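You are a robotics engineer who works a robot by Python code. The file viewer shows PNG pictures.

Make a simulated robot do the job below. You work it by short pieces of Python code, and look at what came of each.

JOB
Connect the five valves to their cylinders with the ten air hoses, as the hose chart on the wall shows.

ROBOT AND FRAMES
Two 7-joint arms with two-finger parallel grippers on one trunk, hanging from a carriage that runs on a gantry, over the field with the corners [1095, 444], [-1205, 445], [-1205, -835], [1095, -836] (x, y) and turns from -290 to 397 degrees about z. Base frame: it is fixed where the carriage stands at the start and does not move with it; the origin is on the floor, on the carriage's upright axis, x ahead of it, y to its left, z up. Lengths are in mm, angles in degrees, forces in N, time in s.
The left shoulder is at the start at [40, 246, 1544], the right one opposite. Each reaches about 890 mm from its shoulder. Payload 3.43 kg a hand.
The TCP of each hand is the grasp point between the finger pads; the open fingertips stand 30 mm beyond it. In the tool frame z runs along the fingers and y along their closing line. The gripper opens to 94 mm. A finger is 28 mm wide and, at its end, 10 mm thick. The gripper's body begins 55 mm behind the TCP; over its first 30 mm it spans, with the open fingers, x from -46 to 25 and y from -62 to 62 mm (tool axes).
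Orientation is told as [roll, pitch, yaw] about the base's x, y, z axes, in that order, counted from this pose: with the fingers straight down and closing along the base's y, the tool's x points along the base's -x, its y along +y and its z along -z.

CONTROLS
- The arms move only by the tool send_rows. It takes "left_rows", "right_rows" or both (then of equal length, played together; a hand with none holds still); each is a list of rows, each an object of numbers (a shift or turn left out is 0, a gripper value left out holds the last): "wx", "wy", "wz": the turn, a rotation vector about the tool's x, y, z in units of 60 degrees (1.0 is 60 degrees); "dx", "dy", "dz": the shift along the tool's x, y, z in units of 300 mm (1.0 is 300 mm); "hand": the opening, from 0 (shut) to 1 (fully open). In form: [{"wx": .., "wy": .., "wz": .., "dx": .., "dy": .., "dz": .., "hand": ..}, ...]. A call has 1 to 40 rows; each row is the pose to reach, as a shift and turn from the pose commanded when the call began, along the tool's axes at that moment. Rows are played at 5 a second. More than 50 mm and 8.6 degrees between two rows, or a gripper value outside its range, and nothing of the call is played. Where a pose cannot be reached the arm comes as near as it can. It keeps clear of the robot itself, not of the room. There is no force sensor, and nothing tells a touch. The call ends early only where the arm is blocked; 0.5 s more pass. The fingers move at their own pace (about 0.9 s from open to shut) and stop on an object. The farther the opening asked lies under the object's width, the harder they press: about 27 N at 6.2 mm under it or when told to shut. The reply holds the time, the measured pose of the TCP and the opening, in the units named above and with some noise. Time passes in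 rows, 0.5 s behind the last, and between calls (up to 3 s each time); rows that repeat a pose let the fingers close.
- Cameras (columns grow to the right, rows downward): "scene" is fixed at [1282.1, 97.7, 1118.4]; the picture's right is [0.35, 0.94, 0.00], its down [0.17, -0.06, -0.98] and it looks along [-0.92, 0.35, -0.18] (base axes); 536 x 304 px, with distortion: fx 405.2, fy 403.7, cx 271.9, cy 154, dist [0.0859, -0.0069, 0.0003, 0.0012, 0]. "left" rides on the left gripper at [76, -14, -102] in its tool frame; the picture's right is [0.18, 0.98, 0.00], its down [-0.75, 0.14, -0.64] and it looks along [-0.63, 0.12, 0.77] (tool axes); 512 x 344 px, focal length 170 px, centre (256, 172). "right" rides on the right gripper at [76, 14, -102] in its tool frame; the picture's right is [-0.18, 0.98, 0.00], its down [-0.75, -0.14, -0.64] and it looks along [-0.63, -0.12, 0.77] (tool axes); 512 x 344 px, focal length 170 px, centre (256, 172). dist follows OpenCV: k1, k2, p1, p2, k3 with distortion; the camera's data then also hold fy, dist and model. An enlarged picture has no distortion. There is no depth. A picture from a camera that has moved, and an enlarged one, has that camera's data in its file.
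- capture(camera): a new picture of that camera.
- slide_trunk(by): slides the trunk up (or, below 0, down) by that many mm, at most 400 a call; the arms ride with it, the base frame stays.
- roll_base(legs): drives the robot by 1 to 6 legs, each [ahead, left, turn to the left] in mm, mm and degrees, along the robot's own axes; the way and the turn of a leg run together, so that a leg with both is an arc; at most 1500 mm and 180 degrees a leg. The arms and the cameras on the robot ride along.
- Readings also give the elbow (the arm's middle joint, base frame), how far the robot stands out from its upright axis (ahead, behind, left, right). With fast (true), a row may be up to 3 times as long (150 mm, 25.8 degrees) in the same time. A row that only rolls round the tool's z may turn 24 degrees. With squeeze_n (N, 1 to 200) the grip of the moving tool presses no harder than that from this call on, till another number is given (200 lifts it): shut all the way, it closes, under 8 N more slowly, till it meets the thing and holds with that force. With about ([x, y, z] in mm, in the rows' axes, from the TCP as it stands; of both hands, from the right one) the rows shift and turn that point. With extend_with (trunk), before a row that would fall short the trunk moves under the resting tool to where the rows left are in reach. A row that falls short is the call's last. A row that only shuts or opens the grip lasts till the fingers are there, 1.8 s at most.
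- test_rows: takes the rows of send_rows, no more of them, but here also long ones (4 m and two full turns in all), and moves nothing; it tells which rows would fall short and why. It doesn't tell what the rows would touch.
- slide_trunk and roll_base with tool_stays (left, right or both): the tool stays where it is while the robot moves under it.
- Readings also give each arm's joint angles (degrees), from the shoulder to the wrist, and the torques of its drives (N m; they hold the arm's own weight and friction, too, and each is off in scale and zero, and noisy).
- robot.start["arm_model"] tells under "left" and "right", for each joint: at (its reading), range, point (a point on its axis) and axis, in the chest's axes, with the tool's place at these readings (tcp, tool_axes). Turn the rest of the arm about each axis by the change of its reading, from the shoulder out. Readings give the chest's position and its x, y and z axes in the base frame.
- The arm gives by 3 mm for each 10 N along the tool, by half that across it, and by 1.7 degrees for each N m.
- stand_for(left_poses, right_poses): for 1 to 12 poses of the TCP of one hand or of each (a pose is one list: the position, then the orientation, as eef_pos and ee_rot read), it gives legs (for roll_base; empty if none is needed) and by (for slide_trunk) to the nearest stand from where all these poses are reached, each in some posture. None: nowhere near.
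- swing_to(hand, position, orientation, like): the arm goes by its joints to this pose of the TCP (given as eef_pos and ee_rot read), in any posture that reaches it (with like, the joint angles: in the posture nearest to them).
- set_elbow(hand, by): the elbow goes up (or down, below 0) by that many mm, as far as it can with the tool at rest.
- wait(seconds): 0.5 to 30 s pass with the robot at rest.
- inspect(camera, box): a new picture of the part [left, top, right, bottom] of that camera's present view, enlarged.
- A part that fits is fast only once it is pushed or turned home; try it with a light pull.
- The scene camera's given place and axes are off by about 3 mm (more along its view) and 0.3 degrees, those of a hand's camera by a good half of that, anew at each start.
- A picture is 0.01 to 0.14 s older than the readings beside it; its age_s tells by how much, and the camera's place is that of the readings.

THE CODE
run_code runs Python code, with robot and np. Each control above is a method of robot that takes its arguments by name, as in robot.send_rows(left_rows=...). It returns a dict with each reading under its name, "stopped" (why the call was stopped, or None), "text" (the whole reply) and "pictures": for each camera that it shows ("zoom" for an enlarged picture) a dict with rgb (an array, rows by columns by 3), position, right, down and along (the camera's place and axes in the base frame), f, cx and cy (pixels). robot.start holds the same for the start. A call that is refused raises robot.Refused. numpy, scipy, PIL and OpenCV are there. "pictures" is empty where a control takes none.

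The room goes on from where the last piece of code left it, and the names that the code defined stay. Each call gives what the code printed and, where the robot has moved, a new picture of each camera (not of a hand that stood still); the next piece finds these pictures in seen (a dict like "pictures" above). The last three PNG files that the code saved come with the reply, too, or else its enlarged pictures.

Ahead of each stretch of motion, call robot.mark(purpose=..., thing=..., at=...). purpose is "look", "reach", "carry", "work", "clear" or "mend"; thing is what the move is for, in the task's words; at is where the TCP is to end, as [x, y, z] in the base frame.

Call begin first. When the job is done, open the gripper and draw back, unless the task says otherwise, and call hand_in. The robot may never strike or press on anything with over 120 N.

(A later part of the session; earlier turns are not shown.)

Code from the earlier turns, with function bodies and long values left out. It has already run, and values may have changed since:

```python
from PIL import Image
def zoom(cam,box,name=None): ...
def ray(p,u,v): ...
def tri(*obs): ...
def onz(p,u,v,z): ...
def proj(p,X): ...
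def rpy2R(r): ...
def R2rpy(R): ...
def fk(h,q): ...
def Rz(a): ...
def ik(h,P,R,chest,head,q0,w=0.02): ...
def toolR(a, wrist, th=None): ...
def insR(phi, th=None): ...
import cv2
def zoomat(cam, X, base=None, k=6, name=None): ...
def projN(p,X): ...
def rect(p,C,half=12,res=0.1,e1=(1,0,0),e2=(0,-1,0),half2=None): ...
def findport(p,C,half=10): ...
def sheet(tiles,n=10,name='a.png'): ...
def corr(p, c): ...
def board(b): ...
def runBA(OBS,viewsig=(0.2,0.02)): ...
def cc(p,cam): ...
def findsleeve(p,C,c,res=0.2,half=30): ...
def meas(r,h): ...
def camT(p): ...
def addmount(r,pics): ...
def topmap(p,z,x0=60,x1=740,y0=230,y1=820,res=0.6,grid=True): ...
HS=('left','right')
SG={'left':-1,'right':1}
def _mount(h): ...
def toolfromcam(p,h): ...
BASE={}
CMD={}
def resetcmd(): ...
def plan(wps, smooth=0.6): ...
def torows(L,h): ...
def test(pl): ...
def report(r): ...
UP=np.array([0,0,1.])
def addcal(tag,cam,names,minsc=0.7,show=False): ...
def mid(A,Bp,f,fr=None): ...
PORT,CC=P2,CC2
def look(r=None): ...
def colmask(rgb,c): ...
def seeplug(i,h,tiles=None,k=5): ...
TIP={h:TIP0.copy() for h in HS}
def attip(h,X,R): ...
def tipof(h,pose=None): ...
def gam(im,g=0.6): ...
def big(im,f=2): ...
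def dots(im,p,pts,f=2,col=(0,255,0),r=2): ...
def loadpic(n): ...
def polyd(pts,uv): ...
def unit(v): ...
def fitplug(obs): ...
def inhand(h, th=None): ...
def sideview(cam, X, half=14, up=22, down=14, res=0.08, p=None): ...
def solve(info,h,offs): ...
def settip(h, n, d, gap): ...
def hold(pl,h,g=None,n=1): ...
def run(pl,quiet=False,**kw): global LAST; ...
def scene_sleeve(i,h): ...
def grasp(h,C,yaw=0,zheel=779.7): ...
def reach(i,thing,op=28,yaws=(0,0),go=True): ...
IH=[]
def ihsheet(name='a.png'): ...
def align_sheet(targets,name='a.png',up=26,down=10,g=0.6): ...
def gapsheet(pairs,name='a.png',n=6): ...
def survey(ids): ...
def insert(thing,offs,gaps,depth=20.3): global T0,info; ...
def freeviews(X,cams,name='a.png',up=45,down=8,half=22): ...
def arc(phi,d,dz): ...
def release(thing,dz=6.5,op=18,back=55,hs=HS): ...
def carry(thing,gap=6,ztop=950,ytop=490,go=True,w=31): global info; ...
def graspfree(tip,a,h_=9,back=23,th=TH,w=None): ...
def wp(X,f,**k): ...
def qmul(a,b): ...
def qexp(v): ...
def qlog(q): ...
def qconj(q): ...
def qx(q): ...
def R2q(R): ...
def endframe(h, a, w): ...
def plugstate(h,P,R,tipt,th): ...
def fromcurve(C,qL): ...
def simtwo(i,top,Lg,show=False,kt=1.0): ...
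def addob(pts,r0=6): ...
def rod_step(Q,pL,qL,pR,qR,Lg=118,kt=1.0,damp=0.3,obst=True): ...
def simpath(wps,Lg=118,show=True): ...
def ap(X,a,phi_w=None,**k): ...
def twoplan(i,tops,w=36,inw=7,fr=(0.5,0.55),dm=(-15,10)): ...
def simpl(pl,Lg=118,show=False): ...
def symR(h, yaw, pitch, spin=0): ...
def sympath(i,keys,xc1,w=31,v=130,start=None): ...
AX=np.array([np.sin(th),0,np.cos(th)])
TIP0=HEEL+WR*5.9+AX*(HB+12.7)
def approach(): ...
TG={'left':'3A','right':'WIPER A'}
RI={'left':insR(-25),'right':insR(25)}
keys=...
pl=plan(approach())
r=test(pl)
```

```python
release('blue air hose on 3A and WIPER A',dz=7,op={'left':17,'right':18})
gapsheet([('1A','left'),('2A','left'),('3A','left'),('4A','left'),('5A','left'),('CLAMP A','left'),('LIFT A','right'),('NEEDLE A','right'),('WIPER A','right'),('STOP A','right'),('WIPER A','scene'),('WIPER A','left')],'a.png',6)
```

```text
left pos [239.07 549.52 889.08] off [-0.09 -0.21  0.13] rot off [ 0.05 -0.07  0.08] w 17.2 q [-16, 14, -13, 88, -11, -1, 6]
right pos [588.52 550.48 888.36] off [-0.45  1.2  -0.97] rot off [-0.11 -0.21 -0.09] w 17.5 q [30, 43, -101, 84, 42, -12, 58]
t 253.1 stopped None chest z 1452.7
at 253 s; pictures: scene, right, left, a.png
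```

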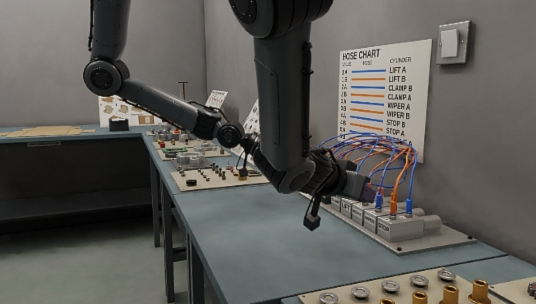

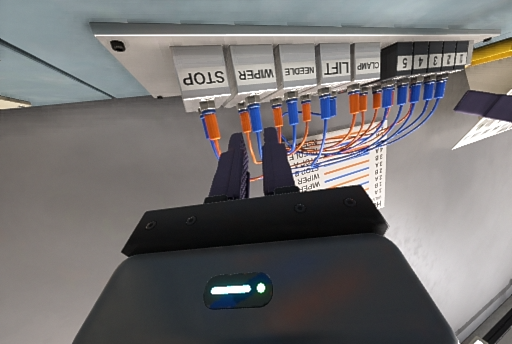

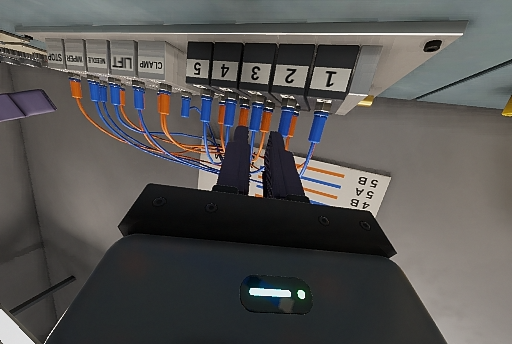

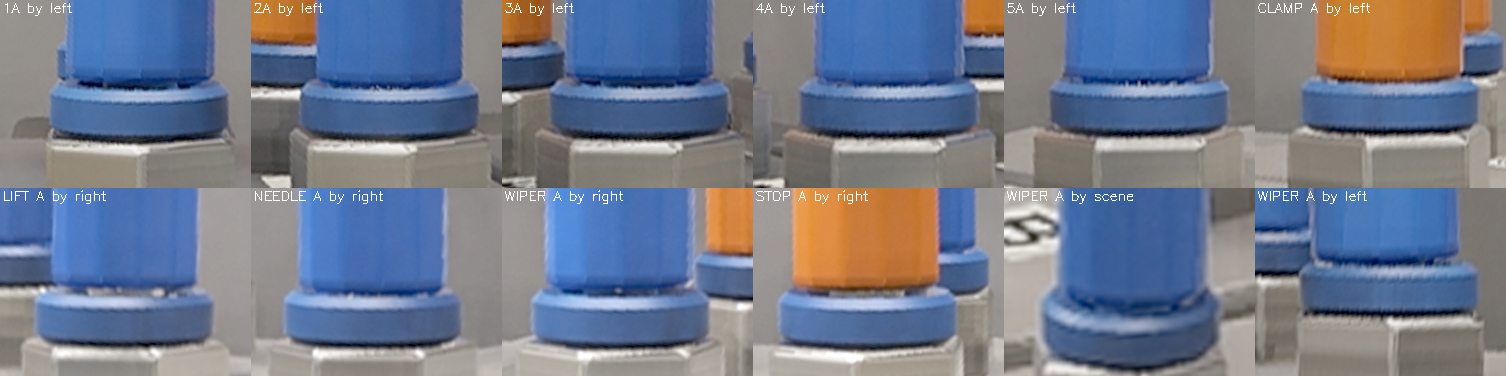

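```python
B=['1B','2B','3B','4B','5B','CLAMP B','LIFT B','NEEDLE B','WIPER B','STOP B']
gapsheet([(n,'left') for n in B],'a.png',5)
gapsheet([(n,'right') for n in B],'b.png',5)
p=robot.inspect(camera='scene',box=[330,35,440,170])['pictures']['zoom'];Image.fromarray(p['rgb']).resize((p['rgb'].shape[1]*2,p['rgb'].shape[0]*2),Image.LANCZOS).save('c.png')
```

```text
at 253 s; pictures: a.png, b.png, c.png
```

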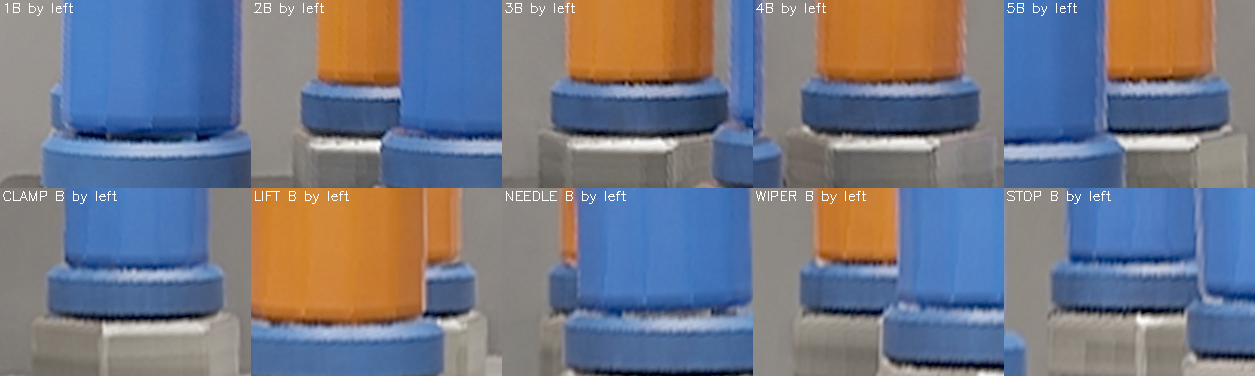

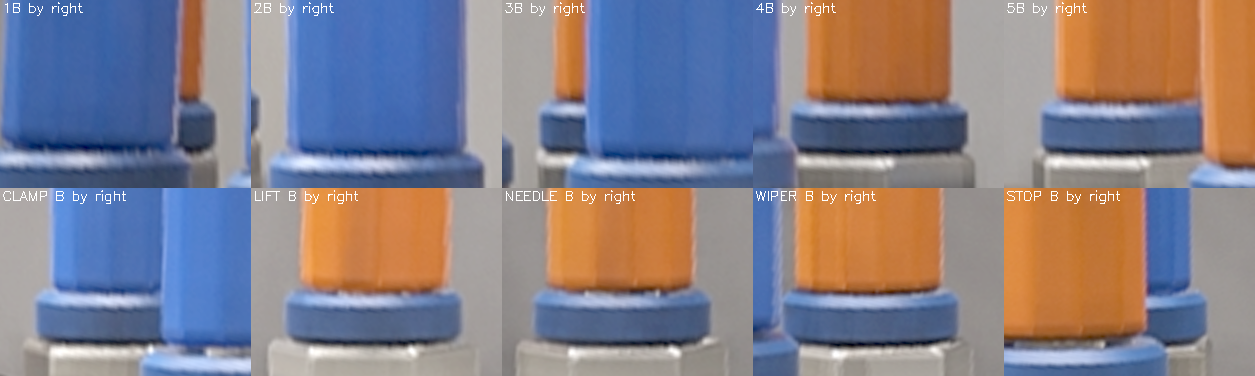

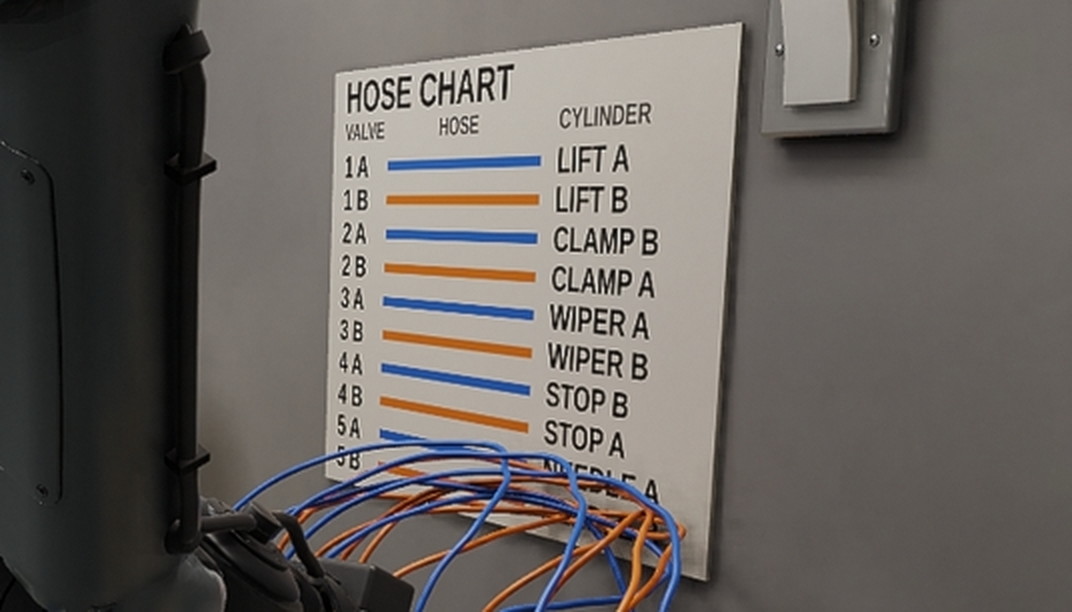

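```python
tg={h:(CMD[h][0]+np.array([SG[h]*25,-110,105.]),CMD[h][1],94) for h in HS};tg['v']=140
pl=plan([tg],smooth=0.4);r=test(pl)
print([round(x[2],2) for x in pl['left']])
if 'every row' in r['text']:
    robot.mark(purpose='clear',thing='the ten connected air hoses',at=[float(x) for x in tg['right'][0]])
    run(pl)
    t=[]
    for h,X in (('left',[272,640,850]),('right',[508,640,850])):
        u,v=projN(BASE[h],np.array(X,float));w=75 if h=='left' else 100
        p=zoom(h,[int(u-w),int(v-w*0.67),int(u+w),int(v+w*0.67)]);t.append(cv2.resize(p['rgb'][::-1,::-1],None,fx=1.6,fy=1.6,interpolation=cv2.INTER_CUBIC))
    sheet(t,2,'a.png')
    p=robot.inspect(camera='scene',box=[285,110,485,260])['pictures']['zoom'];Image.fromarray(p['rgb']).resize((p['rgb'].shape[1]*2,p['rgb'].shape[0]*2),Image.LANCZOS).save('c.png')
```

```text
test: 8 rows every row is in reach
[0.2, 0.32, 0.45, 0.59, 0.73, 0.86, 0.98, 1.0]
left pos [212.88 439.94 994.66] off [-1.27  0.2   0.71] rot off [-0.12  0.11  0.27] w 92.3 q [-41, 20, -6, 120, -10, -8, 9]
right pos [614.21 440.76 994.5 ] off [0.24 1.48 0.17] rot off [ 0.06  0.1  -0.25] w 92.3 q [26, 63, -106, 116, 53, -15, 42]
t 255.1 stopped None chest z 1453.4
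Traceback (most recent call last):
  File "code117", line 10, in <module>
    p=zoom(h,[int(u-w),int(v-w*0.67),int(u+w),int(v+w*0.67)]);t.append(cv2.resize(p['rgb'][::-1,::-1],None,fx=1.6,fy=1.6,interpolation=cv2.INTER_CUBIC))
  File "code2", line 3, in zoom
    r=robot.inspect(camera=cam,box=list(box)); p=r['pictures']['zoom']
Refused: -11 is not a number from 0 to 344
at 255 s; pictures: scene, right, left, 1034_zoom.png
```

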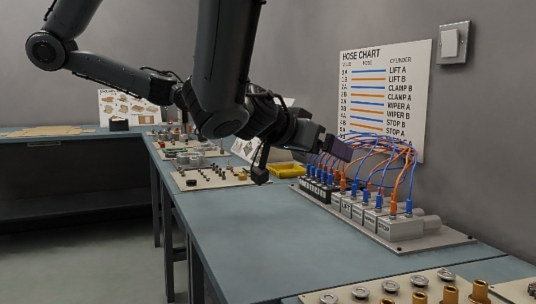

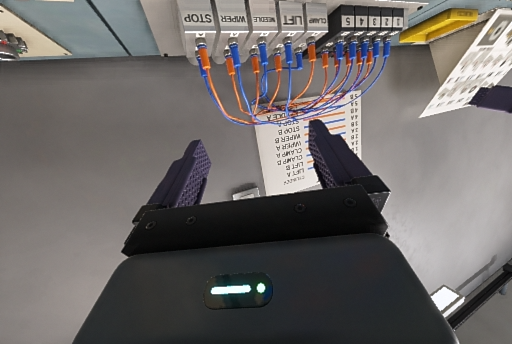

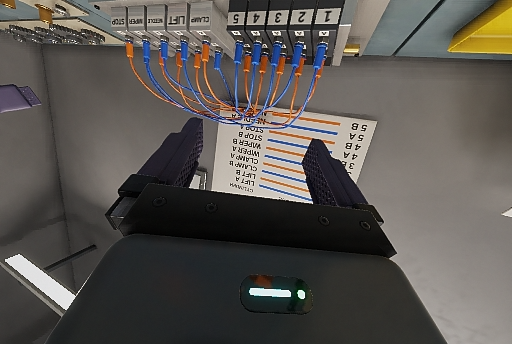

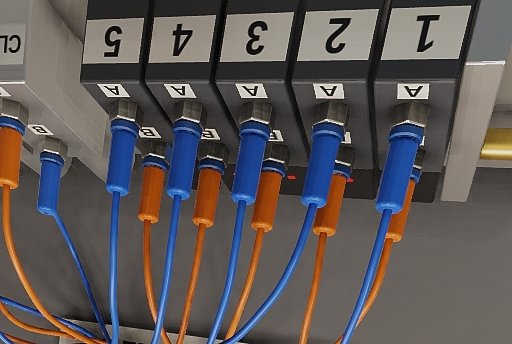

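```python
p=zoom('right',[165,0,335,114]);Image.fromarray(cv2.resize(p['rgb'][::-1,::-1],None,fx=2,fy=2,interpolation=cv2.INTER_CUBIC)).save('a.png')
t=[]
for h,b in (('left',[110,0,350,160]),('right',[175,0,415,160])):
    p=zoom(h,b);t.append(cv2.resize(p['rgb'][::-1,::-1],None,fx=1.6,fy=1.6,interpolation=cv2.INTER_CUBIC))
sheet(t,2,'b.png')
p=robot.inspect(camera='scene',box=[285,120,485,260])['pictures']['zoom'];Image.fromarray(p['rgb']).resize((p['rgb'].shape[1]*2,p['rgb'].shape[0]*2),Image.LANCZOS).save('c.png')
```

```text
at 255 s; pictures: a.png, b.png, c.png
```

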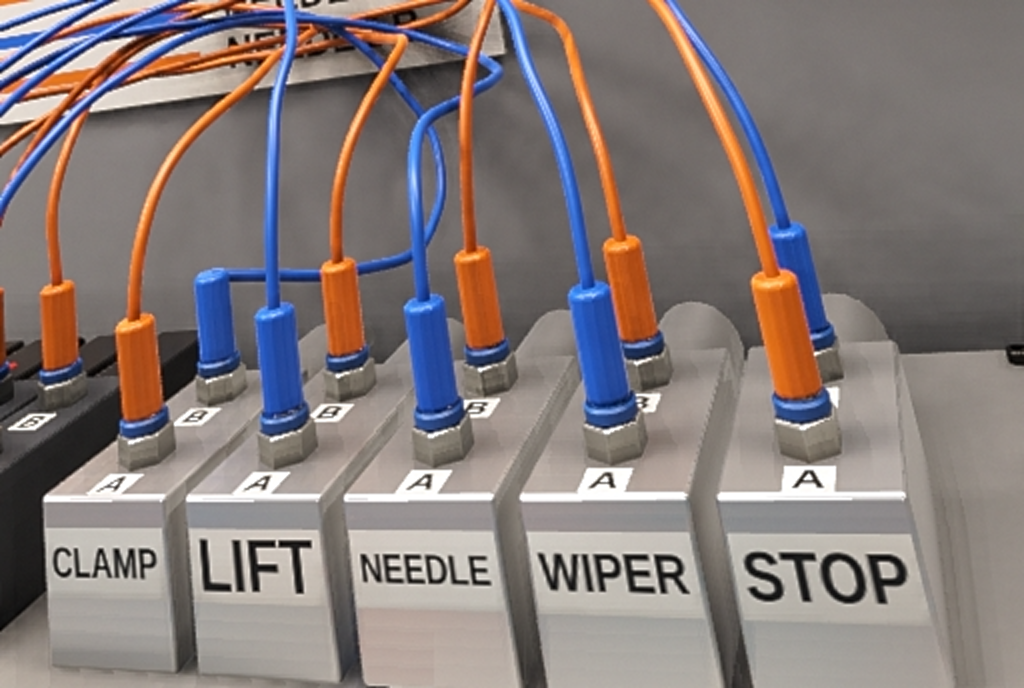

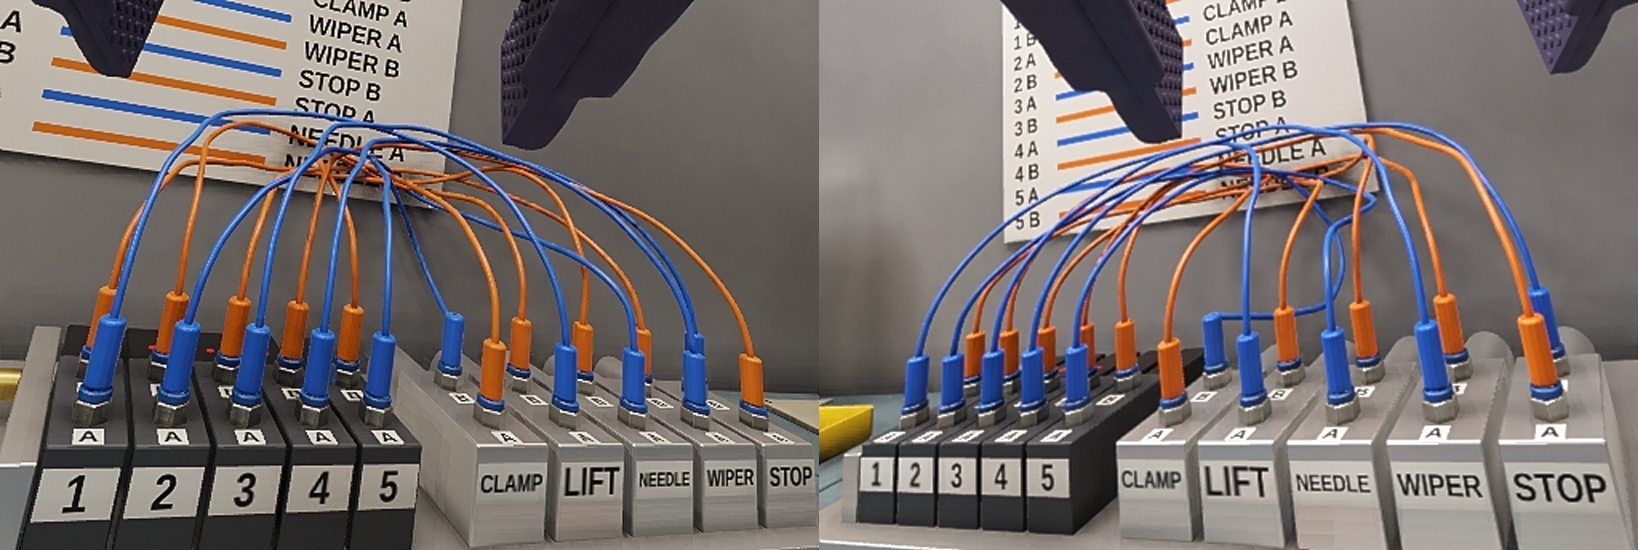

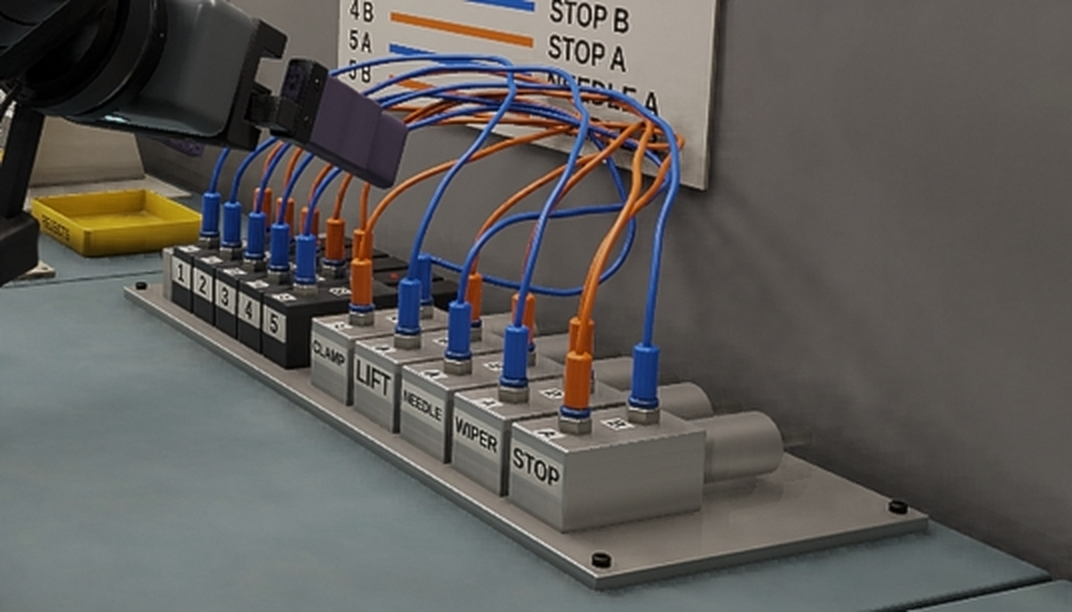

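Request:
hand_in()

```text
Handed in.
```

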